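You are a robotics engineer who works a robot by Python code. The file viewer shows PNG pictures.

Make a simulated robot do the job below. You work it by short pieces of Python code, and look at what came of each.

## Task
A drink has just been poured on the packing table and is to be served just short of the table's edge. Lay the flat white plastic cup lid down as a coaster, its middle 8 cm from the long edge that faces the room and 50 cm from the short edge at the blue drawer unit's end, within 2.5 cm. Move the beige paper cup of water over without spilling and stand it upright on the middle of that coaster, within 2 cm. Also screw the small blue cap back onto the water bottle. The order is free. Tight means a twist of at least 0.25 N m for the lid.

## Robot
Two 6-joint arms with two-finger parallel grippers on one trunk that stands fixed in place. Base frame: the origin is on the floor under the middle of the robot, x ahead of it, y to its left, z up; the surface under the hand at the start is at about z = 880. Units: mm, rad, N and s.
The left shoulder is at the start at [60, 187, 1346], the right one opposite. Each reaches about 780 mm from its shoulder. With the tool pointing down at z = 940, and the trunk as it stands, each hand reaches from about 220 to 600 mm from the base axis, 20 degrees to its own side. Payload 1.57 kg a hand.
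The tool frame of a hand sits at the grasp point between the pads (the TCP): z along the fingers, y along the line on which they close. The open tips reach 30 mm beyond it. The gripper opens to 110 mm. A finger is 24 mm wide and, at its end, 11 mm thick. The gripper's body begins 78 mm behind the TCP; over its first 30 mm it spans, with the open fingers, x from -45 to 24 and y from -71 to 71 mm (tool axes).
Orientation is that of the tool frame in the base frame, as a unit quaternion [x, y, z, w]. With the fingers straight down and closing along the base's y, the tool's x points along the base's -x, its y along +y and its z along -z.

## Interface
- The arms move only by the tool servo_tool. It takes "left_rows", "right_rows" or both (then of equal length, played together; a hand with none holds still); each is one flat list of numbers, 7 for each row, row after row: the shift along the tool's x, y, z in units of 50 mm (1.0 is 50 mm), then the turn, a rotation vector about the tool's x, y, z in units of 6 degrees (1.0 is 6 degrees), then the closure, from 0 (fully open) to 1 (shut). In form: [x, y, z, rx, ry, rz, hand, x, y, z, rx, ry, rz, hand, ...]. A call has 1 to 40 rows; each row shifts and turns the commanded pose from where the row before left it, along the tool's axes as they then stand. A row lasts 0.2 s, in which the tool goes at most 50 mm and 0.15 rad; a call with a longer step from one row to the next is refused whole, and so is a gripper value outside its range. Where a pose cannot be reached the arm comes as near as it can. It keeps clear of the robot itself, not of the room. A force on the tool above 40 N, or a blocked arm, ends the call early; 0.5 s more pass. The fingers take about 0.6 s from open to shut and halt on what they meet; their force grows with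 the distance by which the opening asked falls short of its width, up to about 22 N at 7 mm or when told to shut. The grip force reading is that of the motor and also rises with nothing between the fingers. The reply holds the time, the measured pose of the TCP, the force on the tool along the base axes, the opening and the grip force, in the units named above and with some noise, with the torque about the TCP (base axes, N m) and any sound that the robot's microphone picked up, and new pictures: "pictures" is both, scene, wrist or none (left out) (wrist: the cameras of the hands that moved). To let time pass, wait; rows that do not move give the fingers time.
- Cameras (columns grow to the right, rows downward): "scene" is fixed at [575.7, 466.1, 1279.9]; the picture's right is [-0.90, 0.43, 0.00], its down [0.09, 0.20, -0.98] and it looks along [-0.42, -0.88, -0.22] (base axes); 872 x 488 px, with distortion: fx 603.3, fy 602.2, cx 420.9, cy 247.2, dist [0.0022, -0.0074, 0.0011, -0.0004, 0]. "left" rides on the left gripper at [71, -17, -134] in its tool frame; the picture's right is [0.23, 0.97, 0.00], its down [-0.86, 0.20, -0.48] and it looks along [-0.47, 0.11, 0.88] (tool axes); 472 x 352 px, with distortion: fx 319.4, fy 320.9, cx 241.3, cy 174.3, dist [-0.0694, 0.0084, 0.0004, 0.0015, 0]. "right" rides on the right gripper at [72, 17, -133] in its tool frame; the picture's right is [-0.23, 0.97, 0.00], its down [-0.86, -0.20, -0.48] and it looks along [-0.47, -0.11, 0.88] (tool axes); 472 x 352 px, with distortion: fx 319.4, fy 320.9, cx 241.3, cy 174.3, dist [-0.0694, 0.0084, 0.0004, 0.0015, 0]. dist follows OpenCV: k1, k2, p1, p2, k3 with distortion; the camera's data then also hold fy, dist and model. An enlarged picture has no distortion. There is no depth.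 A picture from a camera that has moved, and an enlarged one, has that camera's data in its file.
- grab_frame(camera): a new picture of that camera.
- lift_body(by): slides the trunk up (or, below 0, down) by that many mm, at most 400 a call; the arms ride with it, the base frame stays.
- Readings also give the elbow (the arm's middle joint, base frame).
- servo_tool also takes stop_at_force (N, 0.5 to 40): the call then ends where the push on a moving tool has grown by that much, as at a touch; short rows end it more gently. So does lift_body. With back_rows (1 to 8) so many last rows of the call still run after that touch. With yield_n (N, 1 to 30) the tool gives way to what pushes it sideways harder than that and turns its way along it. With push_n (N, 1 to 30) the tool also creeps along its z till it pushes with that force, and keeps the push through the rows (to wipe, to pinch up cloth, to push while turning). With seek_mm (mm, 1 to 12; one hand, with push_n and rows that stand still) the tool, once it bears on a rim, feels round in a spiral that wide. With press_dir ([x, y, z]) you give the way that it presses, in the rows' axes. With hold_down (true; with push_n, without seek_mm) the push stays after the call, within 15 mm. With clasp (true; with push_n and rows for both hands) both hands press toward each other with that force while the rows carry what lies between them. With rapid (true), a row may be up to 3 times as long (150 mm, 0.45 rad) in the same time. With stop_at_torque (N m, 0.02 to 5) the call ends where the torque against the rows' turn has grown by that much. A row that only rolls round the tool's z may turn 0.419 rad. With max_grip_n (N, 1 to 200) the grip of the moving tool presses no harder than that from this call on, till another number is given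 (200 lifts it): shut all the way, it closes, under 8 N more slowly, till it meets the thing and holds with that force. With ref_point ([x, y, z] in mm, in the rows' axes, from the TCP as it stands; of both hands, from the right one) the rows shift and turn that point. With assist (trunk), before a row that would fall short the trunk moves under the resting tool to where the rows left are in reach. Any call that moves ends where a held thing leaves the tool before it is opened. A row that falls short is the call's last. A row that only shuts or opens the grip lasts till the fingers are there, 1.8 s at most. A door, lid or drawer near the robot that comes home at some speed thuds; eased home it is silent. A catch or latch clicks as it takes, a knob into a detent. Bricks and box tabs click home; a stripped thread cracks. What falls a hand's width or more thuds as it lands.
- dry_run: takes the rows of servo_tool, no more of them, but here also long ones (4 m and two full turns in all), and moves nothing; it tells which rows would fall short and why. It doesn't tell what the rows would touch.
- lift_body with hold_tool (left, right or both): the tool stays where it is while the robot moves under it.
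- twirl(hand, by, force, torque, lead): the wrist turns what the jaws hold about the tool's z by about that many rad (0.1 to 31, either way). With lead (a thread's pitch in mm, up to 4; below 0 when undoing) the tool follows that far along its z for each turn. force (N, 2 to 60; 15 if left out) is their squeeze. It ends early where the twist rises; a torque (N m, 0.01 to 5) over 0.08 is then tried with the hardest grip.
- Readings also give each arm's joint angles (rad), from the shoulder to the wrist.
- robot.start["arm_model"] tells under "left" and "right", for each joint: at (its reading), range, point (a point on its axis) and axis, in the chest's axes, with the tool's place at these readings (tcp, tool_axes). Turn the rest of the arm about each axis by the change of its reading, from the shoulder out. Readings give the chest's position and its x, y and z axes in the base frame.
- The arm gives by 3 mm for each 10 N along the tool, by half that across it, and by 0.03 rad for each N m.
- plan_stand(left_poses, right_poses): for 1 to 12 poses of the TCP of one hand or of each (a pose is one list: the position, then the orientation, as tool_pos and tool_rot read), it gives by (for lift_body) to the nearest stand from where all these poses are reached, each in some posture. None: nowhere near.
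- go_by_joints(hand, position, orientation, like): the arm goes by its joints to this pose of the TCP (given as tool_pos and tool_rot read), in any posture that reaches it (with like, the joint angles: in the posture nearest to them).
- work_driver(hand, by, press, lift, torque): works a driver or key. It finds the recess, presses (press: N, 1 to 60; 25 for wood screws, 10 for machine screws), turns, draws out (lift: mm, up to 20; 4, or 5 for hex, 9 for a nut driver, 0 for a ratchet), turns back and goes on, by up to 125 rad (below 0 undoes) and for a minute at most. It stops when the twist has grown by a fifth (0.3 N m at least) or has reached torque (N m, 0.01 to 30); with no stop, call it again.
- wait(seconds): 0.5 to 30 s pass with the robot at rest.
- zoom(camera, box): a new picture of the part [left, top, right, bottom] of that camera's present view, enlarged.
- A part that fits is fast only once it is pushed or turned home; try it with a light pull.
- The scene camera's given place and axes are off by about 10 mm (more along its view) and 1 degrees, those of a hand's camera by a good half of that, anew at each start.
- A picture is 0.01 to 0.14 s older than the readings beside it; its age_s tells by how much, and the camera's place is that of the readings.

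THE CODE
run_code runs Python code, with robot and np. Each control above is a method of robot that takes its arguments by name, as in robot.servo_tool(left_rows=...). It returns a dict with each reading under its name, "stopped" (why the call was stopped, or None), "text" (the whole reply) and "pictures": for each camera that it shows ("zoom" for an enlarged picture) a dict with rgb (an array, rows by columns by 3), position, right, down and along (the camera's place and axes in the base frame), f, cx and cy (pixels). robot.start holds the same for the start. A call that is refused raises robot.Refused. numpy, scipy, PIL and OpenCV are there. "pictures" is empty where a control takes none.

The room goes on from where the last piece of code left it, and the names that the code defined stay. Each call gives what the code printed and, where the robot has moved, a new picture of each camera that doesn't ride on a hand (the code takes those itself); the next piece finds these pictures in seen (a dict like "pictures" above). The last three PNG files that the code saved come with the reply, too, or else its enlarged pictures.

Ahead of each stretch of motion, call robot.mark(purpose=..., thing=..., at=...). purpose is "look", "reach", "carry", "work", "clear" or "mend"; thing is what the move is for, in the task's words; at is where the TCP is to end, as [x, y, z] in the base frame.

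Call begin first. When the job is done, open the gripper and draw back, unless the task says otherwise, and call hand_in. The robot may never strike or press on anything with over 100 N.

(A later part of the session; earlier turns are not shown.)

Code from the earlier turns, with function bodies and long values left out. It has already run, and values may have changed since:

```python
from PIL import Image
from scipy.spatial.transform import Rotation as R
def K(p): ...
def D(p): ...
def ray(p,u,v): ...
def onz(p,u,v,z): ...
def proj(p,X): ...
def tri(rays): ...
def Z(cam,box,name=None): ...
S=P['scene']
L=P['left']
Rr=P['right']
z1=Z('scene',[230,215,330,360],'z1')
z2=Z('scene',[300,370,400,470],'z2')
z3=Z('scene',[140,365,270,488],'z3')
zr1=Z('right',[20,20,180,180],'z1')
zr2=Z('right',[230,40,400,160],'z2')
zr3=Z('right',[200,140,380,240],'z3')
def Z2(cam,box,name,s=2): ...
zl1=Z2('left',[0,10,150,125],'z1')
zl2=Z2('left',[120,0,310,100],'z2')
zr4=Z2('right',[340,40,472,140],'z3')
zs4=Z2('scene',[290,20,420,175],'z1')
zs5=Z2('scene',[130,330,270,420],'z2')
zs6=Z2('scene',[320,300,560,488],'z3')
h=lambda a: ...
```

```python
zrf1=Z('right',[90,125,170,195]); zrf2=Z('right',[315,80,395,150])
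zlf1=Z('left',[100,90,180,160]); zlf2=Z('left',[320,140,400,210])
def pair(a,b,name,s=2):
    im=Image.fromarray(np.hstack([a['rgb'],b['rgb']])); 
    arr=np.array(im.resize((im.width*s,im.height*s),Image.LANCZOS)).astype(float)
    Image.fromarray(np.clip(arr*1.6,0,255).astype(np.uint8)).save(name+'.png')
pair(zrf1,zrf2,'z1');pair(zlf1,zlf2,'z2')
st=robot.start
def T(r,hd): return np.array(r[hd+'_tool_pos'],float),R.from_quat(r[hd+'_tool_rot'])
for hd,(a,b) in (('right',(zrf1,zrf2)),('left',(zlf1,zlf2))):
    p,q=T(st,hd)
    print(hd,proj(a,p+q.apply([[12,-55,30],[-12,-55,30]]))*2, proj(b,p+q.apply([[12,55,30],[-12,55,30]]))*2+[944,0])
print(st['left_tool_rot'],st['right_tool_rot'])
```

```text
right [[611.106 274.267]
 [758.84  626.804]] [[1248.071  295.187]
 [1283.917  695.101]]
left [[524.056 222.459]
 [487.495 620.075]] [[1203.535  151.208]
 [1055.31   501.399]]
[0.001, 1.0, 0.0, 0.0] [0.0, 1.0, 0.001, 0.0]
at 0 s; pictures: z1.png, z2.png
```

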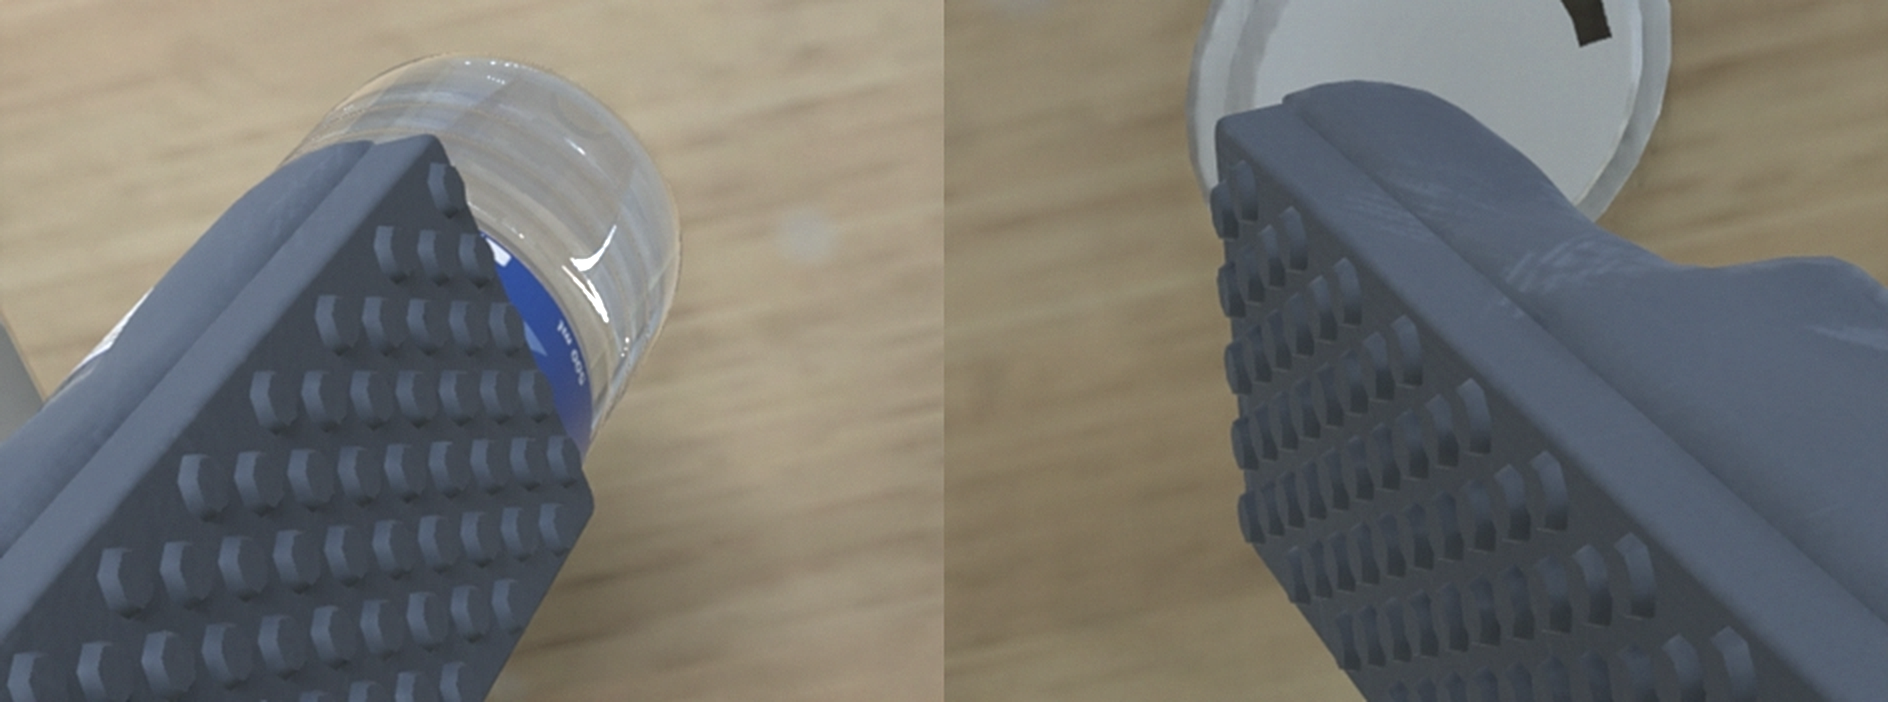

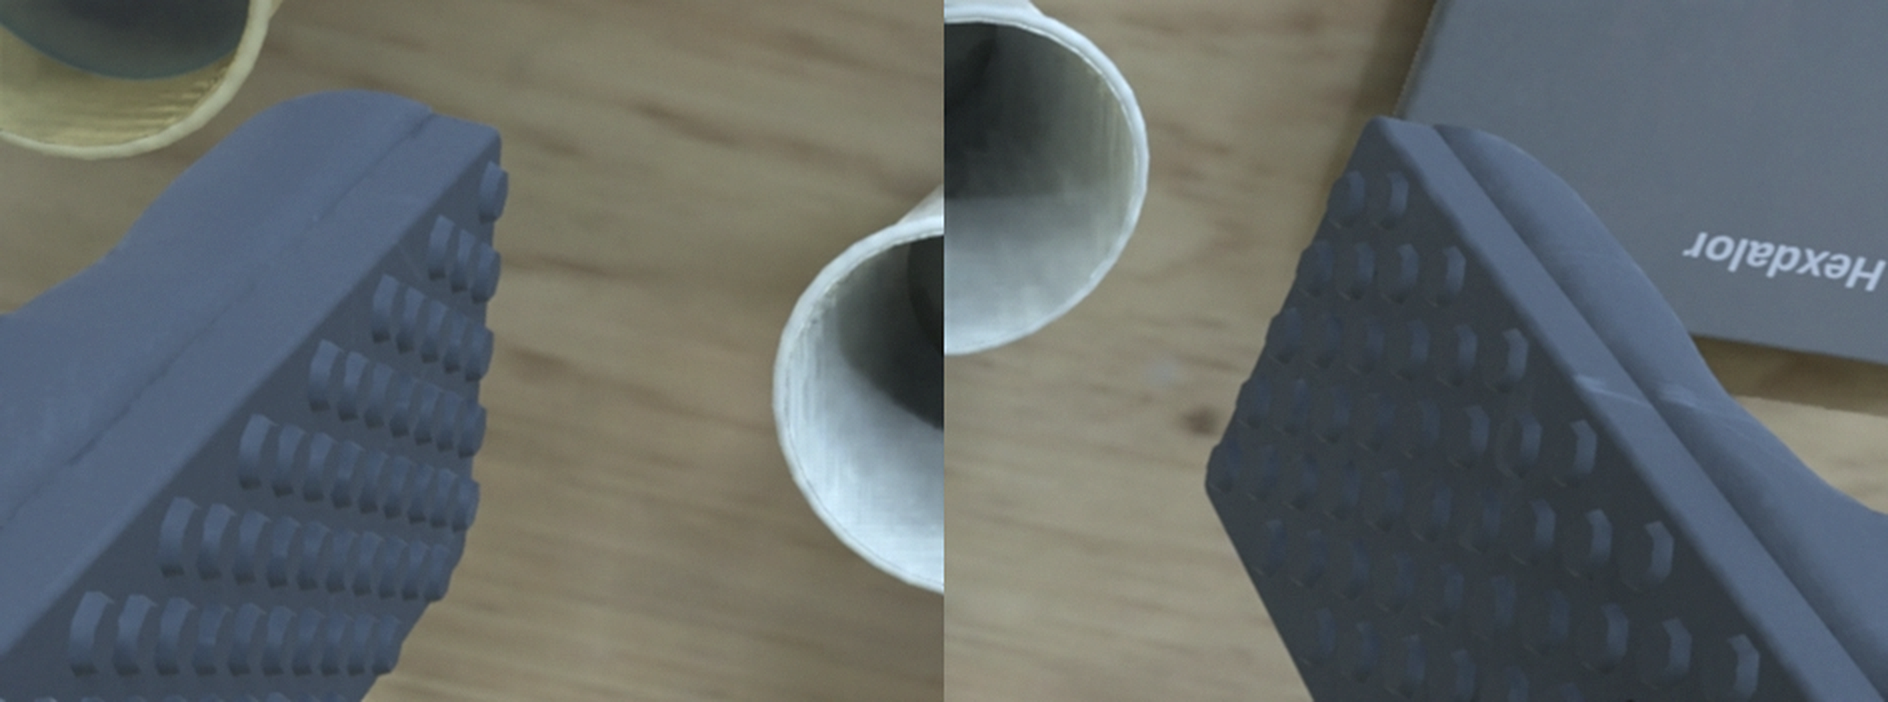

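```python
from scipy.optimize import least_squares
CAL={'scene':np.zeros(6),'left':np.zeros(6),'right':np.zeros(6)}
def cor(p,cam,cal=None):
    c=(CAL if cal is None else cal)[cam]
    M=np.array([p['right'],p['down'],p['along']],float)
    M2=R.from_rotvec(np.radians(c[3:])).as_matrix()@M
    q=dict(p); q['position']=np.array(p['position'])+M.T@c[:3]; q['right'],q['down'],q['along']=M2
    return q
pl,ql=T(st,'left');pr,qr=T(st,'right')
# fixed points: (cam,pic,u,v,X,sigma_mm)
FIX=[('right',zrf1,h(434),h(130),pr+qr.apply([12,-55,30]),.5),('right',zrf1,h(597),h(508),pr+qr.apply([-12,-55,30]),.5),
('right',zrf2,h(1213-944),h(119),pr+qr.apply([12,55,30]),.5),('right',zrf2,h(1247-944),h(540),pr+qr.apply([-12,55,30]),.5),
('left',zlf1,h(502),h(128),pl+ql.apply([12,-55,30]),.5),('left',zlf1,h(465),h(548),pl+ql.apply([-12,-55,30]),.5),
('left',zlf2,h(1372-944),h(113),pl+ql.apply([12,55,30]),.5),('left',zlf2,h(1203-944),h(488),pl+ql.apply([-12,55,30]),.5),
('scene',zs4,h(595),h(463),pl+ql.apply([-12,-55,30]),1),('scene',zs4,h(750),h(464),pl+ql.apply([12,-55,30]),1),
('scene',zs4,h(838),h(430),pl+ql.apply([-12,55,30]),1),
('scene',zs4,h(848),h(890),pr+qr.apply([-12,-55,30]),1),('scene',zs4,h(940),h(887),pr+qr.apply([12,-55,30]),1),
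('scene',zs4,h(1013),h(923),pr+qr.apply([-12,55,30]),1)]
# free points: name: ([(cam,pic,u,v,sigma_mm)], z or None)
FREE={
'card1':([('left',zl2,h(544),h(112),.7),('right',zr4,h(667),h(241),.7)],'t'),
'card2':([('left',zl2,h(476),h(340),.7),('right',zr4,h(612),h(564),.7)],'t'),
'tick1':([('left',zl1,h(33),h(127),.8),('right',zr3,60,163,.8),('scene',zs5,h(1203),h(487),1)],None),
'tick2':([('left',zl1,h(358),h(204),.8),('right',zr3,188.5,138,.8)],None),
'lcd1':([('left',zl1,h(8),h(416),.7),('scene',zs5,h(671),h(295),.7)],None),
'lcd2':([('left',zl1,h(220),h(463),.7),('scene',zs5,h(703),h(452),.7)],None),
'lcd3':([('left',zl1,h(227),h(532),.7),('scene',zs5,h(532),h(481),.7)],None),
'lcd4':([('left',zl1,h(18),h(486),.7),('scene',zs5,h(510),h(320),.7)],None),
'knot':([('right',zr1,433,331,1),('scene',zs5,h(1396),h(414),1)],'t'),
'hole':([('right',zr4,h(221),h(302),.8),('scene',z2,516,359,.8)],None),
'cap':([('right',zr2,101.5,182,1),('scene',z2,347,87,1)],None),
'spot1':([('right',zr2,235,114,1.5),('scene',z2,495,231,1.5)],'t'),
'spot2':([('right',zr1,183,198,1.5),('scene',zs6,h(223),h(134),1.5)],'t'),
'spot3':([('right',zr1,403,83,1.5),('scene',zs6,h(498),h(293),1.5)],'t'),
'corner':([('right',zr1,89,72,1.5),('scene',zs6,h(443),h(83),1.5)],'t'),
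}
def resid_pt(q,u,v,X):
    o,d=ray(q,u,v); e=np.cross(X-o,d); return e
def BA(verbose=True):
    names=list(FREE)
    x0=np.concatenate([CAL['scene'],CAL['left'],CAL['right'],[880]]+[tri([ray(cor(p,c),u,v) for c,p,u,v,s in FREE[n][0]])[0] for n in names])
    def f(x):
        cal={'scene':x[:6],'left':x[6:12],'right':x[12:18]}; zt=x[18]
        r=[x[:6]/[10,10,15,1,1,1],x[6:12]/[6,6,9,.6,.6,.6],x[12:18]/[6,6,9,.6,.6,.6],[(zt-ZT[0])/ZT[1]]]
        for c,p,u,v,X,s in FIX: r.append(resid_pt(cor(p,c,cal),u,v,X)/s)
        for i,n in enumerate(names):
            X=x[19+3*i:22+3*i]
            for c,p,u,v,s in FREE[n][0]: r.append(resid_pt(cor(p,c,cal),u,v,X)/s)
            if FREE[n][1]=='t': r.append([(X[2]-zt)/.4])
        return np.concatenate(r)
    s=least_squares(f,x0); x=s.x
    CAL.update(scene=x[:6],left=x[6:12],right=x[12:18])
    sd=np.sqrt(np.diag(np.linalg.inv(s.jac.T@s.jac)))
    print(CAL,'zt',x[18],'cost',s.cost,'sd',sd[:19])
    out={}
    for i,n in enumerate(names):
        X=x[19+3*i:22+3*i]; out[n]=X
        if verbose: print(n,X.round(1),sd[19+3*i:22+3*i].round(1),[round(np.linalg.norm(resid_pt(cor(p,c),u,v,X)),1) for c,p,u,v,s_ in FREE[n][0]])
    if verbose: print([round(np.linalg.norm(resid_pt(cor(p,c),u,v,X)),1) for c,p,u,v,X,s_ in FIX])
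    return out
ZT=[880,4]
PT=BA()
```

```text
{'scene': array([ 8.32 , -4.446, -7.065,  0.034, -0.019, -0.265]), 'left': array([-4.025,  1.023, 15.969,  0.221, -0.072,  0.172]), 'right': array([ 5.435,  6.717, 11.766,  0.082, -0.103,  0.069])} zt 881.052676883868 cost 10.073046285385415 sd [1.736 2.377 4.686 0.13  0.112 0.294 0.786 0.833 0.749 0.273 0.233 0.16
 0.872 0.938 0.722 0.297 0.25  0.151 2.263]
card1 [357.  -59.8 881. ] [2.  1.5 2.3] [np.float64(0.1), np.float64(0.1)]
card2 [432.1 -67.9 881.1] [2.1 1.6 2.3] [np.float64(0.2), np.float64(0.3)]
tick1 [ 467.4 -422.8  896.7] [2.  2.1 2.6] [np.float64(0.4), np.float64(0.7), np.float64(0.5)]
tick2 [ 467.6 -335.7  895.9] [2.3 1.8 3.2] [np.float64(0.1), np.float64(0.1)]
lcd1 [ 535.2 -407.2  944.4] [2.  2.8 2.6] [np.float64(0.1), np.float64(0.1)]
lcd2 [ 535.3 -351.4  944.5] [2.  2.5 2.6] [np.float64(0.1), np.float64(0.1)]
lcd3 [ 555.2 -351.2  944.6] [2.1 2.5 2.7] [np.float64(0.1), np.float64(0.1)]
lcd4 [ 554.9 -407.3  944.5] [2.1 2.9 2.7] [np.float64(0.1), np.float64(0.1)]
knot [ 433.6 -473.4  881.1] [2.  2.5 2.3] [np.float64(0.2), np.float64(0.2)]
hole [ 345.4 -160.6  889.3] [2.  1.6 2.6] [np.float64(0.0), np.float64(0.0)]
cap [ 340.  -320.1  893.2] [1.9 1.7 2.4] [np.float64(0.1), np.float64(0.1)]
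spot1 [ 322.6 -240.4  881. ] [2.1 1.9 2.3] [np.float64(0.4), np.float64(0.6)]
spot2 [ 282.5 -621.8  881.1] [2.  3.5 2.3] [np.float64(0.6), np.float64(0.6)]
spot3 [ 242.4 -434.8  881. ] [2.  2.3 2.3] [np.float64(0.8), np.float64(0.8)]
corner [ 187.4 -642.6  881. ] [2.2 3.7 2.3] [np.float64(0.3), np.float64(0.5)]
[np.float64(0.2), np.float64(0.4), np.float64(0.6), np.float64(0.5), np.float64(0.4), np.float64(0.8), np.float64(0.5), np.float64(0.2), np.float64(0.5), np.float64(0.4), np.float64(0.2), np.float64(0.1), np.float64(0.4), np.float64(0.4)]
at 0 s; pictures: none, as the robot has not moved
```

```python
zt=881
def W(p,c,u,v,z=None): return onz(cor(p,c),u,v,zt if z is None else z).round(1)
print('long edge',[W(zs6,'scene',h(a),h(b)) for a,b in [(445,86),(667,283),(868,464),(1320,873),(1432,973)]])
print([W(zr1,'right',a,b) for a,b in [(97,70),(200,42),(358,0)]],W(Rr,'right',214,0))
print('short edge',[W(zr1,'right',a,b) for a,b in [(92,81),(152,199),(212,316)]],W(Rr,'right',126,243),W(S,'scene',0,368))
def fitcircle(obs,c0,r0,z=None):
    # obs: (cam,pic,[(u,v)...])
    rays=[ray(cor(p,c),u,v) for c,p,uv in obs for u,v in uv]
    def f(x):
        zz=x[2] if z is None else z
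        out=[]
        th=np.linspace(0,2*np.pi,3600); C=np.c_[x[0]+x[3]*np.cos(th),x[1]+x[3]*np.sin(th),zz+0*th]
        for o,d in rays:
            X=o+d*(zz-o[2])/d[2]; e=np.hypot(X[0]-x[0],X[1]-x[1])-x[3]
            n=np.array([X[0]-x[0],X[1]-x[1],0]);n/=np.linalg.norm(n); t=np.array([-n[1],n[0],0])
            m=np.cross(t,d);m/=np.linalg.norm(m)
            out.append(e*abs(m@n))
        if z is not None: out.append(x[2]-z)
        return out
    s=least_squares(f,list(c0)+[r0]); return s.x.round(1),np.abs(s.fun).max().round(2)
H=lambda l:[(h(a),h(b)) for a,b in l]
print('cup rim',fitcircle([('left',zl1,H([(498,430),(600,328),(761,480),(660,588),(540,540),(530,355)])),('scene',zs5,H([(731,745),(1395,655),(1150,551),(980,852)])),('right',zr3,[(314,213),(375,155),(433,197)])],[510,-230,970],38))
print('cup bottom',fitcircle([('left',zl1,H([(806,415),(770,347),(720,324)])),('scene',z3,[(560,360),(583,340),(525,374)]),('right',zr3,[(345,114),(308,145),(320,124)])],[510,-230,881],25,z=zt))
print('lid top',fitcircle([('scene',z2,[(347,335),(572,318),(465,268),(450,386)]),('left',zl2,H([(170,100),(259,10),(77,20)])),('right',zr4,H([(160,222),(258,320)]))],[350,-180,890],30))
print('lid outer',fitcircle([('scene',z2,[(315,360),(602,343)]),('left',zl2,H([(180,126),(288,10),(57,10)])),('right',zr4,H([(145,181),(280,315)])),('right',zr2,[(282,155)])],[350,-180,884],38,z=zt+2.5))
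print('lid bottom',fitcircle([('scene',z2,[(315,367),(602,350),(440,433),(360,417),(540,415)])],[350,-180,884],38,z=zt))
print('cap bottom',fitcircle([('scene',z2,[(295.5,128),(401,122),(342,149),(380,141),(310,143)])],[340,-320,881],15,z=zt))
print('bottle bottom',fitcircle([('scene',z1,[(371,433),(488,424),(425,452)]),('right',zrf1,H([(470,54),(580,90),(660,175)]))],[370,-560,884],32,z=zt+4))
for n,uv in dict(w1=(190,130),w2=(261,141),w3=(314,158)).items(): print(n,W(L,'left',*uv,z=965))
print('white rim',fitcircle([('left',L,H([(339,260),(423,262),(381,299),(381,223)])),('scene',z3,[(216,460),(525,397),(420,341)])],[560,-90,965],38))
print('printer corner',W(zl1,'left',h(470),h(402),885),W(zl1,'left',h(475),h(700),885))
```

```text
long edge [array([ 188.2, -637.5,  881. ]), array([ 188.6, -417.5,  881. ]), array([ 189.6, -269.3,  881. ]), array([191.6, -42.2, 881. ]), array([191.7,  -1.1, 881. ])]
[array([ 187.6, -636.9,  881. ]), array([ 187.4, -559.9,  881. ]), array([ 187.6, -447.4,  881. ])] [ 188.3 -364.   881. ]
short edge [array([ 193.2, -644. ,  881. ]), array([ 278.6, -645.1,  881. ]), array([ 379.2, -646. ,  881. ])] [ 560.5 -649.6  881. ] [ 800.5 -653.9  881. ]
cup rim (array([ 505.1, -235.3,  956.3,   35.3]), np.float64(0.95))
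cup bottom (array([ 504.2, -235.1,  881. ,   23.2]), np.float64(0.78))
lid top (array([ 352.7, -182. ,  889.5,   29.2]), np.float64(0.43))
lid outer (array([ 352.9, -181.8,  883.5,   36.7]), np.float64(0.43))
lid bottom (array([ 352.9, -182.8,  881. ,   36.8]), np.float64(0.15))
cap bottom (array([ 340.1, -320.3,  881. ,   15.7]), np.float64(0.16))
bottle bottom (array([ 367.3, -554.9,  885. ,   30.5]), np.float64(0.83))
w1 [544.6 -80.3 965. ]
w2 [536.6  37.3 965. ]
w3 [545.7 133.3 965. ]
white rim (array([550.4, -80.6, 955.6,  34.5]), np.float64(1.37))
printer corner [ 520.5 -311.   885. ] [ 619.7 -311.9  885. ]
at 0 s; pictures: none, as the robot has not moved
```

```python
zn=Z2('scene',[245,215,300,262],'z1')
zw=Z2('right',[0,0,130,80],'z2')
zc=Z2('scene',[310,375,355,410],'z3')
print(zn['f'],zw['f'],zc['f'])
print('lens nominal',proj(cor(zs4,'scene'),Rr['position'])*2,'cal',proj(cor(zs4,'scene'),cor(Rr,'right')['position'])*2)
```

```text
6239.8 1040.4 8399.2
lens nominal [[1284.898  165.089]] cal [[1239.813  194.978]]
at 0 s; pictures: z1.png, z2.png, z3.png
```

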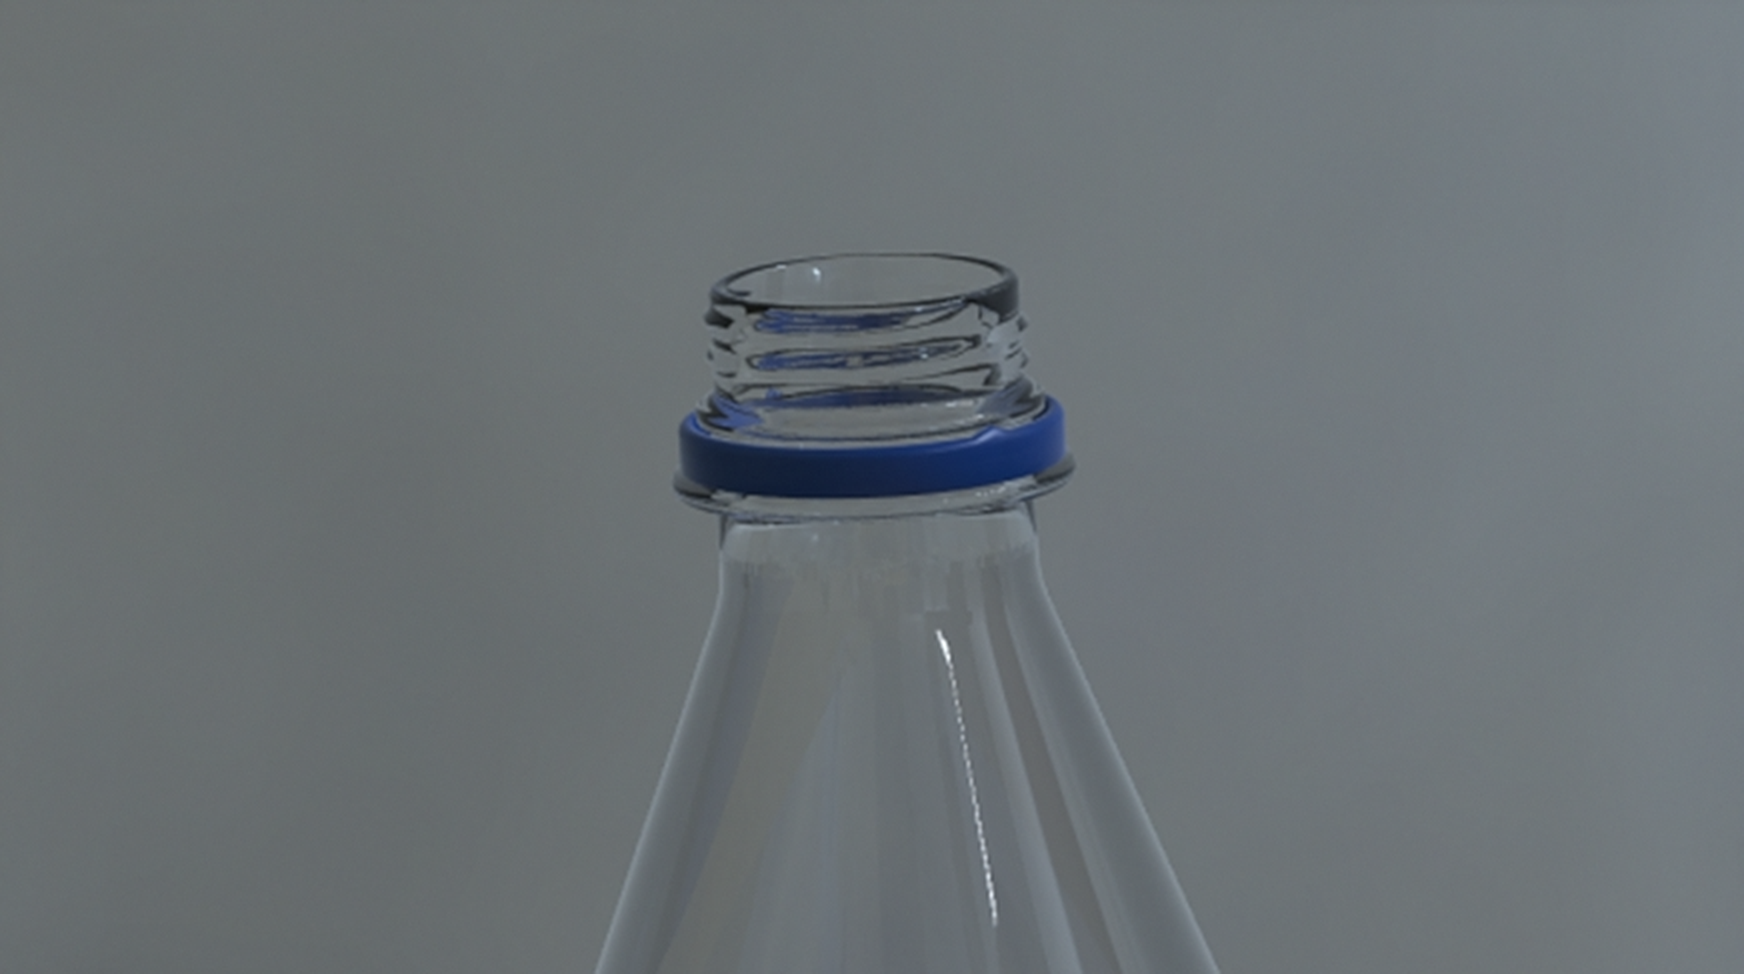

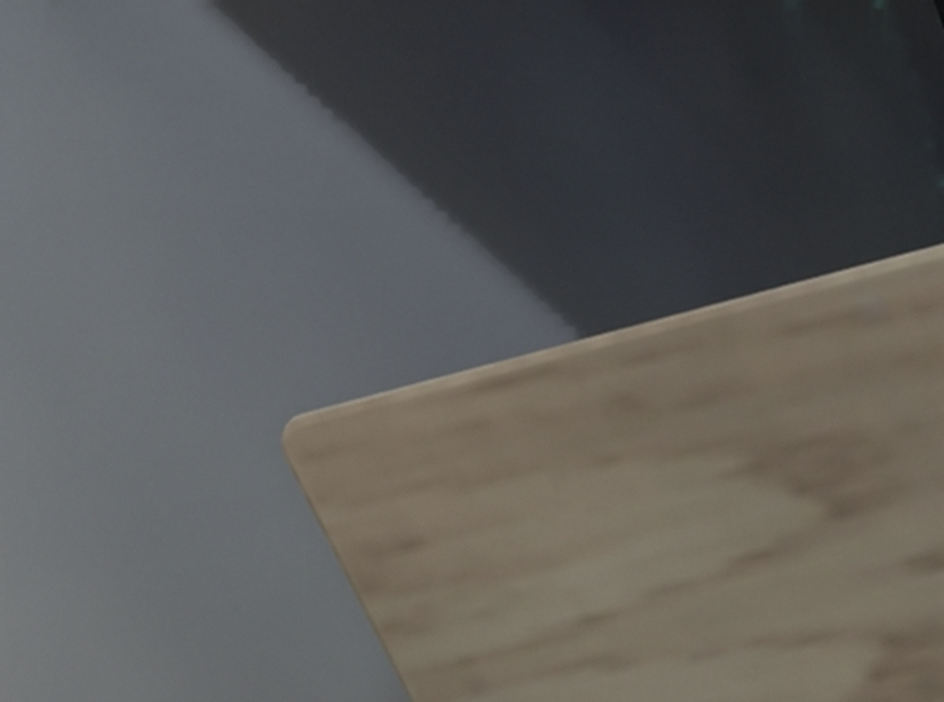

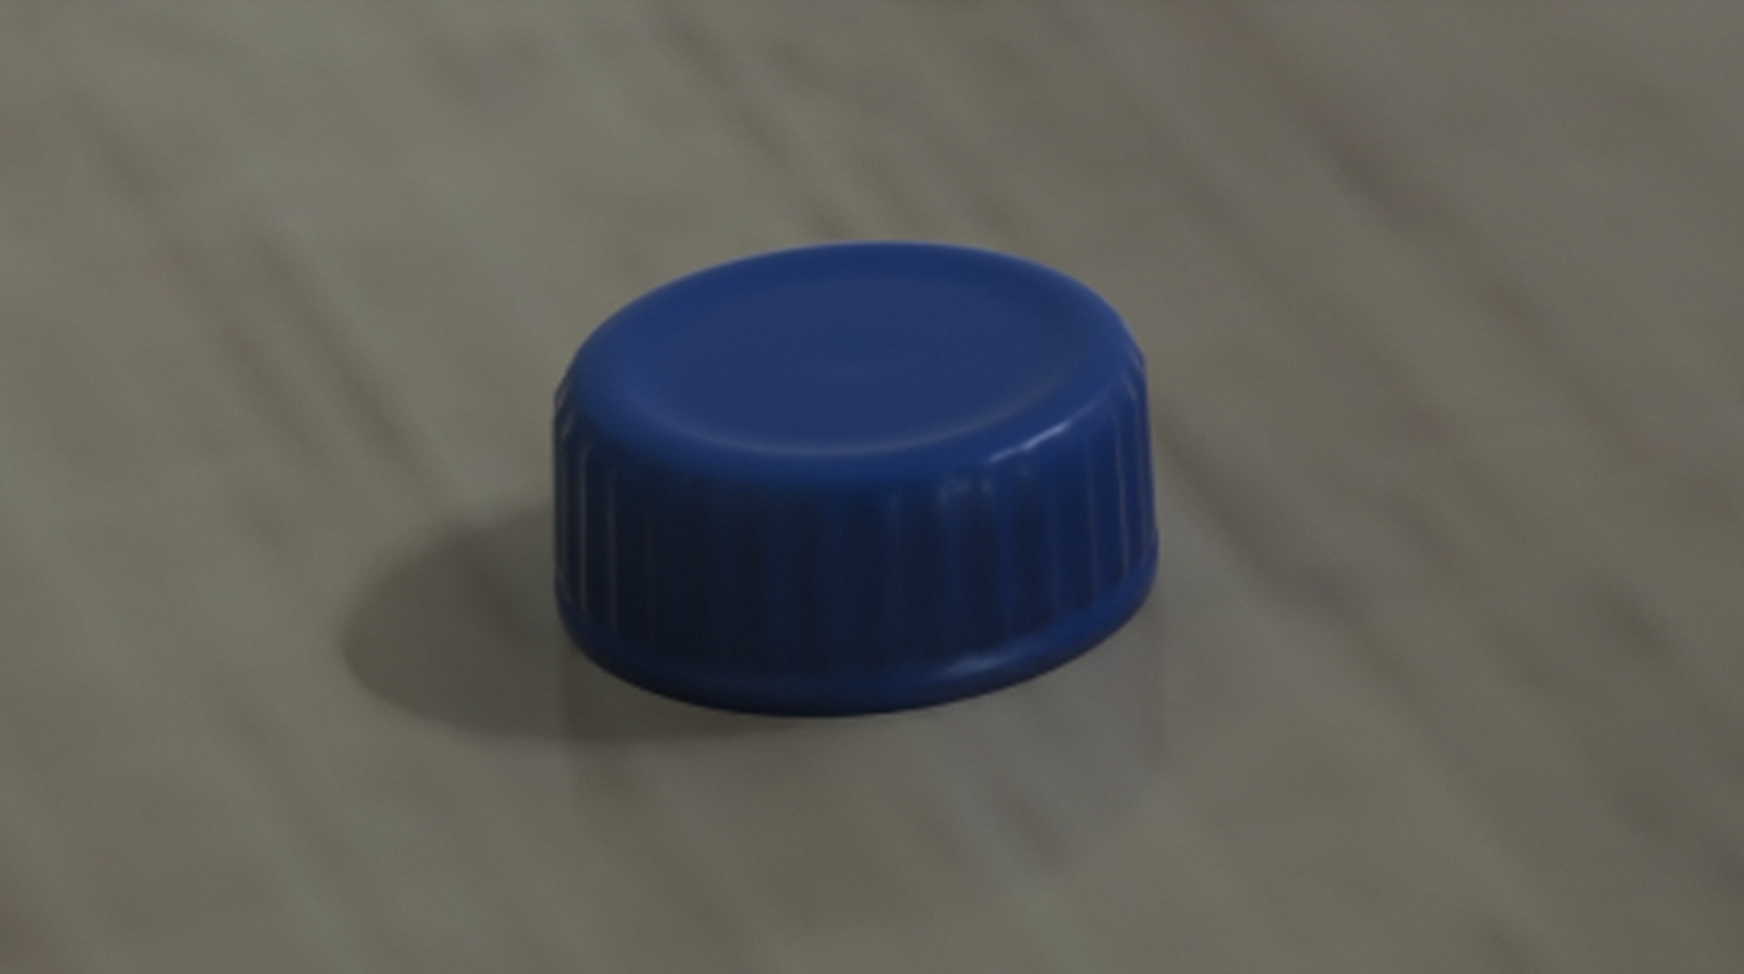

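```python
def ony(p,c,u,v,y):
    o,d=ray(cor(p,c),u,v); return o+d*(y-o[1])/d[1]
print('neck top',ony(zn,'scene',h(863),h(280),-555),'ring top',ony(zn,'scene',h(872),h(415),-555), 'ring dia',np.linalg.norm(np.cross(ray(zn,h(679),h(440))[1],ray(zn,h(1066),h(420))[1]))*np.linalg.norm(cor(S,'scene')['position']-[367,-555,1065]))
def plane(p,c,a,b):
    o,d1=ray(cor(p,c),*a);o,d2=ray(cor(p,c),*b);n=np.cross(d1,d2);return o,n/np.linalg.norm(n)
o,n=plane(zw,'right',(h(210),h(0)),(h(582),h(337)))
for a in [(850,5),(668,275)]:
    o2,d=ray(cor(zs6,'scene'),h(a[0]),h(a[1])); print('wall',o2+d*((o-o2)@n)/(d@n))
def DOWN(yaw=0): return R.from_euler('z',yaw,degrees=True)*R.from_quat([0,1,0,0])
def SIDE(az,pitch):
    a,p=np.radians(az),np.radians(pitch)
    z=np.array([np.cos(a)*np.cos(p),np.sin(a)*np.cos(p),-np.sin(p)]); y=np.array([np.sin(a),-np.cos(a),0]); x=np.cross(y,z)
    return R.from_matrix(np.c_[x,y,z])
def pose(p,q): return [float(v) for v in list(p)+list(q.as_quat())]
print(robot.plan_stand(right_poses=[pose([340,-320,913],DOWN()),pose([367,-555,1140],DOWN()),pose([367,-555,1095],DOWN()),pose([353,-182,912],DOWN()),pose([269,-145,912],DOWN()),pose([505,-235,950],DOWN())])['text'])
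for y in (-535,-480,-440,-400,-360):
    for pit in (10,25):
        print(y,pit,robot.plan_stand(left_poses=[pose([330,y,990],SIDE(np.degrees(np.arctan2(y-187,270)),pit))],right_poses=[pose([330,y,1100],DOWN())])['text'])
```

```text
neck top [ 366.311 -555.    1093.204] ring top [ 366.227 -555.    1081.765] ring dia 31.415424235977436
wall [ -19.962 -696.897  868.113]
wall [  68.052 -697.785  757.502]
by: 0.0
-535 10 by: None
-535 25 by: None
-480 10 by: None
-480 25 by: None
-440 10 by: None
-440 25 by: None
-400 10 by: None
-400 25 by: None
-360 10 by: None
-360 25 by: None
at 0 s; pictures: scene
```

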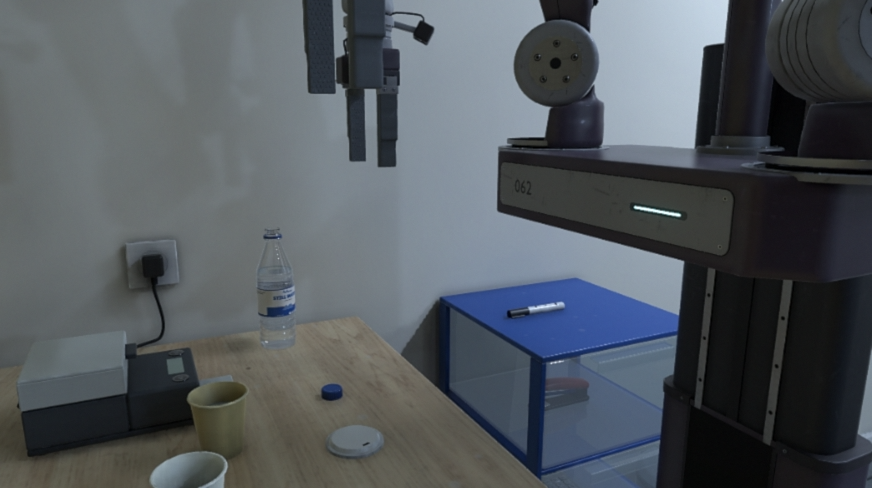

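```python
def SIDE2(az,pitch): return SIDE(az,pitch)*R.from_euler('z',180,degrees=True)
for x,y in ((367,-555),(350,-515),(330,-480),(330,-440),(330,-400),(330,-360),(340,-300)):
    out=[]
    for pit in (10,25,35):
        q=SIDE2(np.degrees(np.arctan2(y-187,x-60)),pit)
        pL=np.array([x,y,1000])-q.apply([0,0,15])
        out.append((pit,robot.plan_stand(left_poses=[pose(pL,q)])['text'],robot.plan_stand(left_poses=[pose(pL,q)],right_poses=[pose([x,y,1115],DOWN())])['text']))
    print(x,y,out)
print(robot.plan_stand(left_poses=[pose([340,-320,913],DOWN())])['text'])
```

```text
367 -555 [(10, 'by: None', 'by: None'), (25, 'by: None', 'by: None'), (35, 'by: None', 'by: None')]
350 -515 [(10, 'by: None', 'by: None'), (25, 'by: None', 'by: None'), (35, 'by: None', 'by: None')]
330 -480 [(10, 'by: -100.0', 'by: -100.0'), (25, 'by: None', 'by: None'), (35, 'by: None', 'by: None')]
330 -440 [(10, 'by: -100.0', 'by: -100.0'), (25, 'by: 0.0', 'by: 0.0'), (35, 'by: 0.0', 'by: 0.0')]
330 -400 [(10, 'by: -300.0', 'by: -300.0'), (25, 'by: -100.0', 'by: -100.0'), (35, 'by: -100.0', 'by: -100.0')]
330 -360 [(10, 'by: -300.0', 'by: -300.0'), (25, 'by: -100.0', 'by: -100.0'), (35, 'by: -100.0', 'by: -100.0')]
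340 -300 [(10, 'by: -400.0', 'by: -400.0'), (25, 'by: -200.0', 'by: -200.0'), (35, 'by: 0.0', 'by: 0.0')]
by: None
at 0 s; pictures: scene
```

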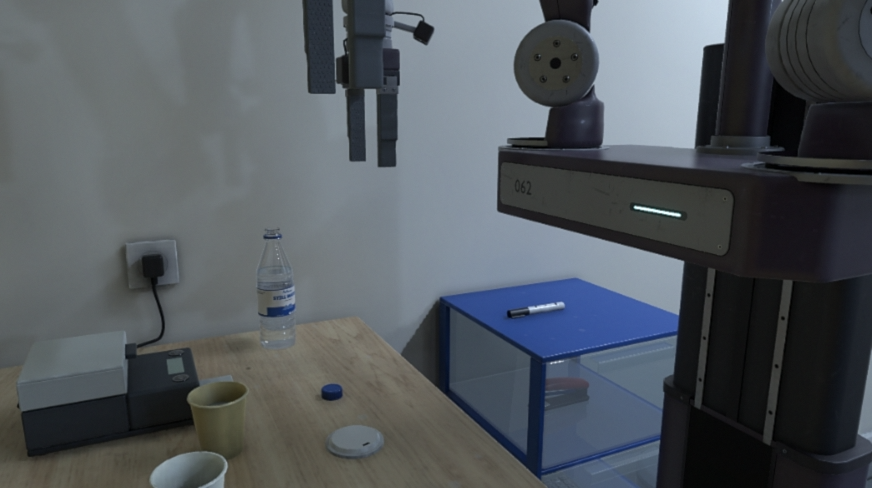

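```python
last=dict(robot.start); GR={'left':0.,'right':0.}
def gap2c(g): return float(np.clip(1-g/110.,0,1))
def path(p0,q0,pts,q1=None,step=40,rstep=0.13,ease=True,n=None,rspan=(0,1),blend=30):
    pts=[np.array(p0,float)]+[np.array(p,float) for p in pts]
    dense=[pts[0]]
    for i in range(1,len(pts)-1):
        a,b,c=pts[i-1],pts[i],pts[i+1]
        la,lc=np.linalg.norm(b-a),np.linalg.norm(c-b)
        s=b+(a-b)/la*min(blend,la*.5); e=b+(c-b)/lc*min(blend,lc*.5)
        dense+=[(1-t)**2*s+2*t*(1-t)*b+t*t*e for t in np.linspace(0,1,12)]
    dense=np.array(dense+[pts[-1]]); cum=np.r_[0,np.cumsum(np.linalg.norm(np.diff(dense,axis=0),axis=1))]
    q1=q0 if q1 is None else q1; rv=(q0.inv()*q1).as_rotvec(); k=1.5 if ease else 1
    if n is None: n=max(1,int(np.ceil(k*cum[-1]/step)),int(np.ceil(k*np.linalg.norm(rv)/rstep/(rspan[1]-rspan[0]))))
    t=np.arange(1,n+1)/n; s=3*t**2-2*t**3 if ease else t
    return [(np.array([np.interp(u*cum[-1],cum,dense[:,j]) for j in range(3)]),q0*R.from_rotvec(rv*np.clip((u-rspan[0])/(rspan[1]-rspan[0]),0,1)),u) for u in s]
def torows(p0,q0,poses,g0,g1,gspan=(0,1)):
    rows=[]
    for p,q,u in poses:
        g=g0+(g1-g0)*np.clip((u-gspan[0])/(gspan[1]-gspan[0]),0,1)
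        rows+=list(q0.inv().apply(p-p0)/50)+list(np.degrees((q0.inv()*q).as_rotvec())/6)+[g]; p0,q0=p,q
    return [float(v) for v in rows]
def show(r,hd='right'):
    print('t',r.get('t'),'stopped',r['stopped'],*[(k,r[hd+'_'+k]) for k in ('tool_pos','tool_rot','contact_force','ft_torque','finger_gap','grip_force','joint angles')],[l for l in r['text'].split('\n') if 'sound' in l.lower() or 'heard' in l.lower()])
def servo(hd,rows,**kw):
    r=robot.servo_tool(**{hd+'_rows':[float(v) for v in rows]},**kw); last.update(r); GR[hd]=rows[-1]; show(r,hd); return r
def move(hd,pts,q1=None,g=None,gspan=(0,1),dry=False,opt={},**kw):
    p0,q0=T(last,hd); g=GR[hd] if g is None else g
    rows=torows(p0,q0,path(p0,q0,pts,q1,**kw),GR[hd],g,gspan)
    if dry: print(len(rows)//7,robot.dry_run(**{hd+'_rows':rows})['text']); return
    return servo(hd,rows,**opt)
move('right',[[340,-320,990],[340,-320,940]],DOWN(45),gap2c(56),dry=True)
robot.mark(purpose='reach',thing='small blue cap',at=[340,-320,913])
r=move('right',[[340,-320,990],[340,-320,940]],DOWN(45),gap2c(56),step=45)
print(r['text'])
stA=dict(last)
A=robot.grab_frame(camera='right')['pictures']['right']; Image.fromarray(A['rgb']).resize((944,704),Image.LANCZOS).save('z1.png')
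zA=Z2('right',[170,90,300,180],'z2',3)
sA=Z2('scene',[285,340,380,410],'z3')
```

```text
12 every row is in reach
t 3.2 stopped None ('tool_pos', [341.1, -320.1, 941.8]) ('tool_rot', [-0.382, 0.924, -0.001, 0.0]) ('contact_force', [-0.2, -0.4, -0.9]) ('ft_torque', [-0.03, -0.02, 0.03]) ('finger_gap', 56.8) ('grip_force', 0.0) ('joint angles', [0.442, 1.138, 0.0, 1.997, -0.019, 0.005, -1.204]) []
t: 3.2
left_tool_pos: [407.4, -23.0, 1333.1]
left_tool_rot: [0.001, 1.0, 0.001, -0.001]
left_contact_force: [-0.6, 0.1, -0.3]
left_ft_torque: [0.01, 0.04, -0.02]
left_finger_gap: 109.9
left_grip_force: 0.0
left_joint angles: [-0.545, 0.436, 0.0, 1.321, 0.0, 1.386, 0.543]
left_elbow: [187.1, 107.4, 1592.6]
right_tool_pos: [341.1, -320.1, 941.8]
right_tool_rot: [-0.382, 0.924, -0.001, 0.0]
right_contact_force: [-0.2, -0.4, -0.9]
right_ft_torque: [-0.03, -0.02, 0.03]
right_finger_gap: 56.8
right_grip_force: 0.0
right_joint angles: [0.442, 1.138, 0.0, 1.997, -0.019, 0.005, -1.204]
right_elbow: [307.2, -304.3, 1434.2]
right joints allow a turn about the tool's z of: [6.283, -4.538]
trunk travel left (down, up): [-874.0, 116.0]
chest position: [2.1, -2.0, 1345.7]
chest axes: [[1.0, 0.0, -0.0014], [0.0, 1.0, 0.0011], [0.0014, -0.0011, 1.0]]
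at 3 s; pictures: scene, z1.png, z2.png, z3.png
```

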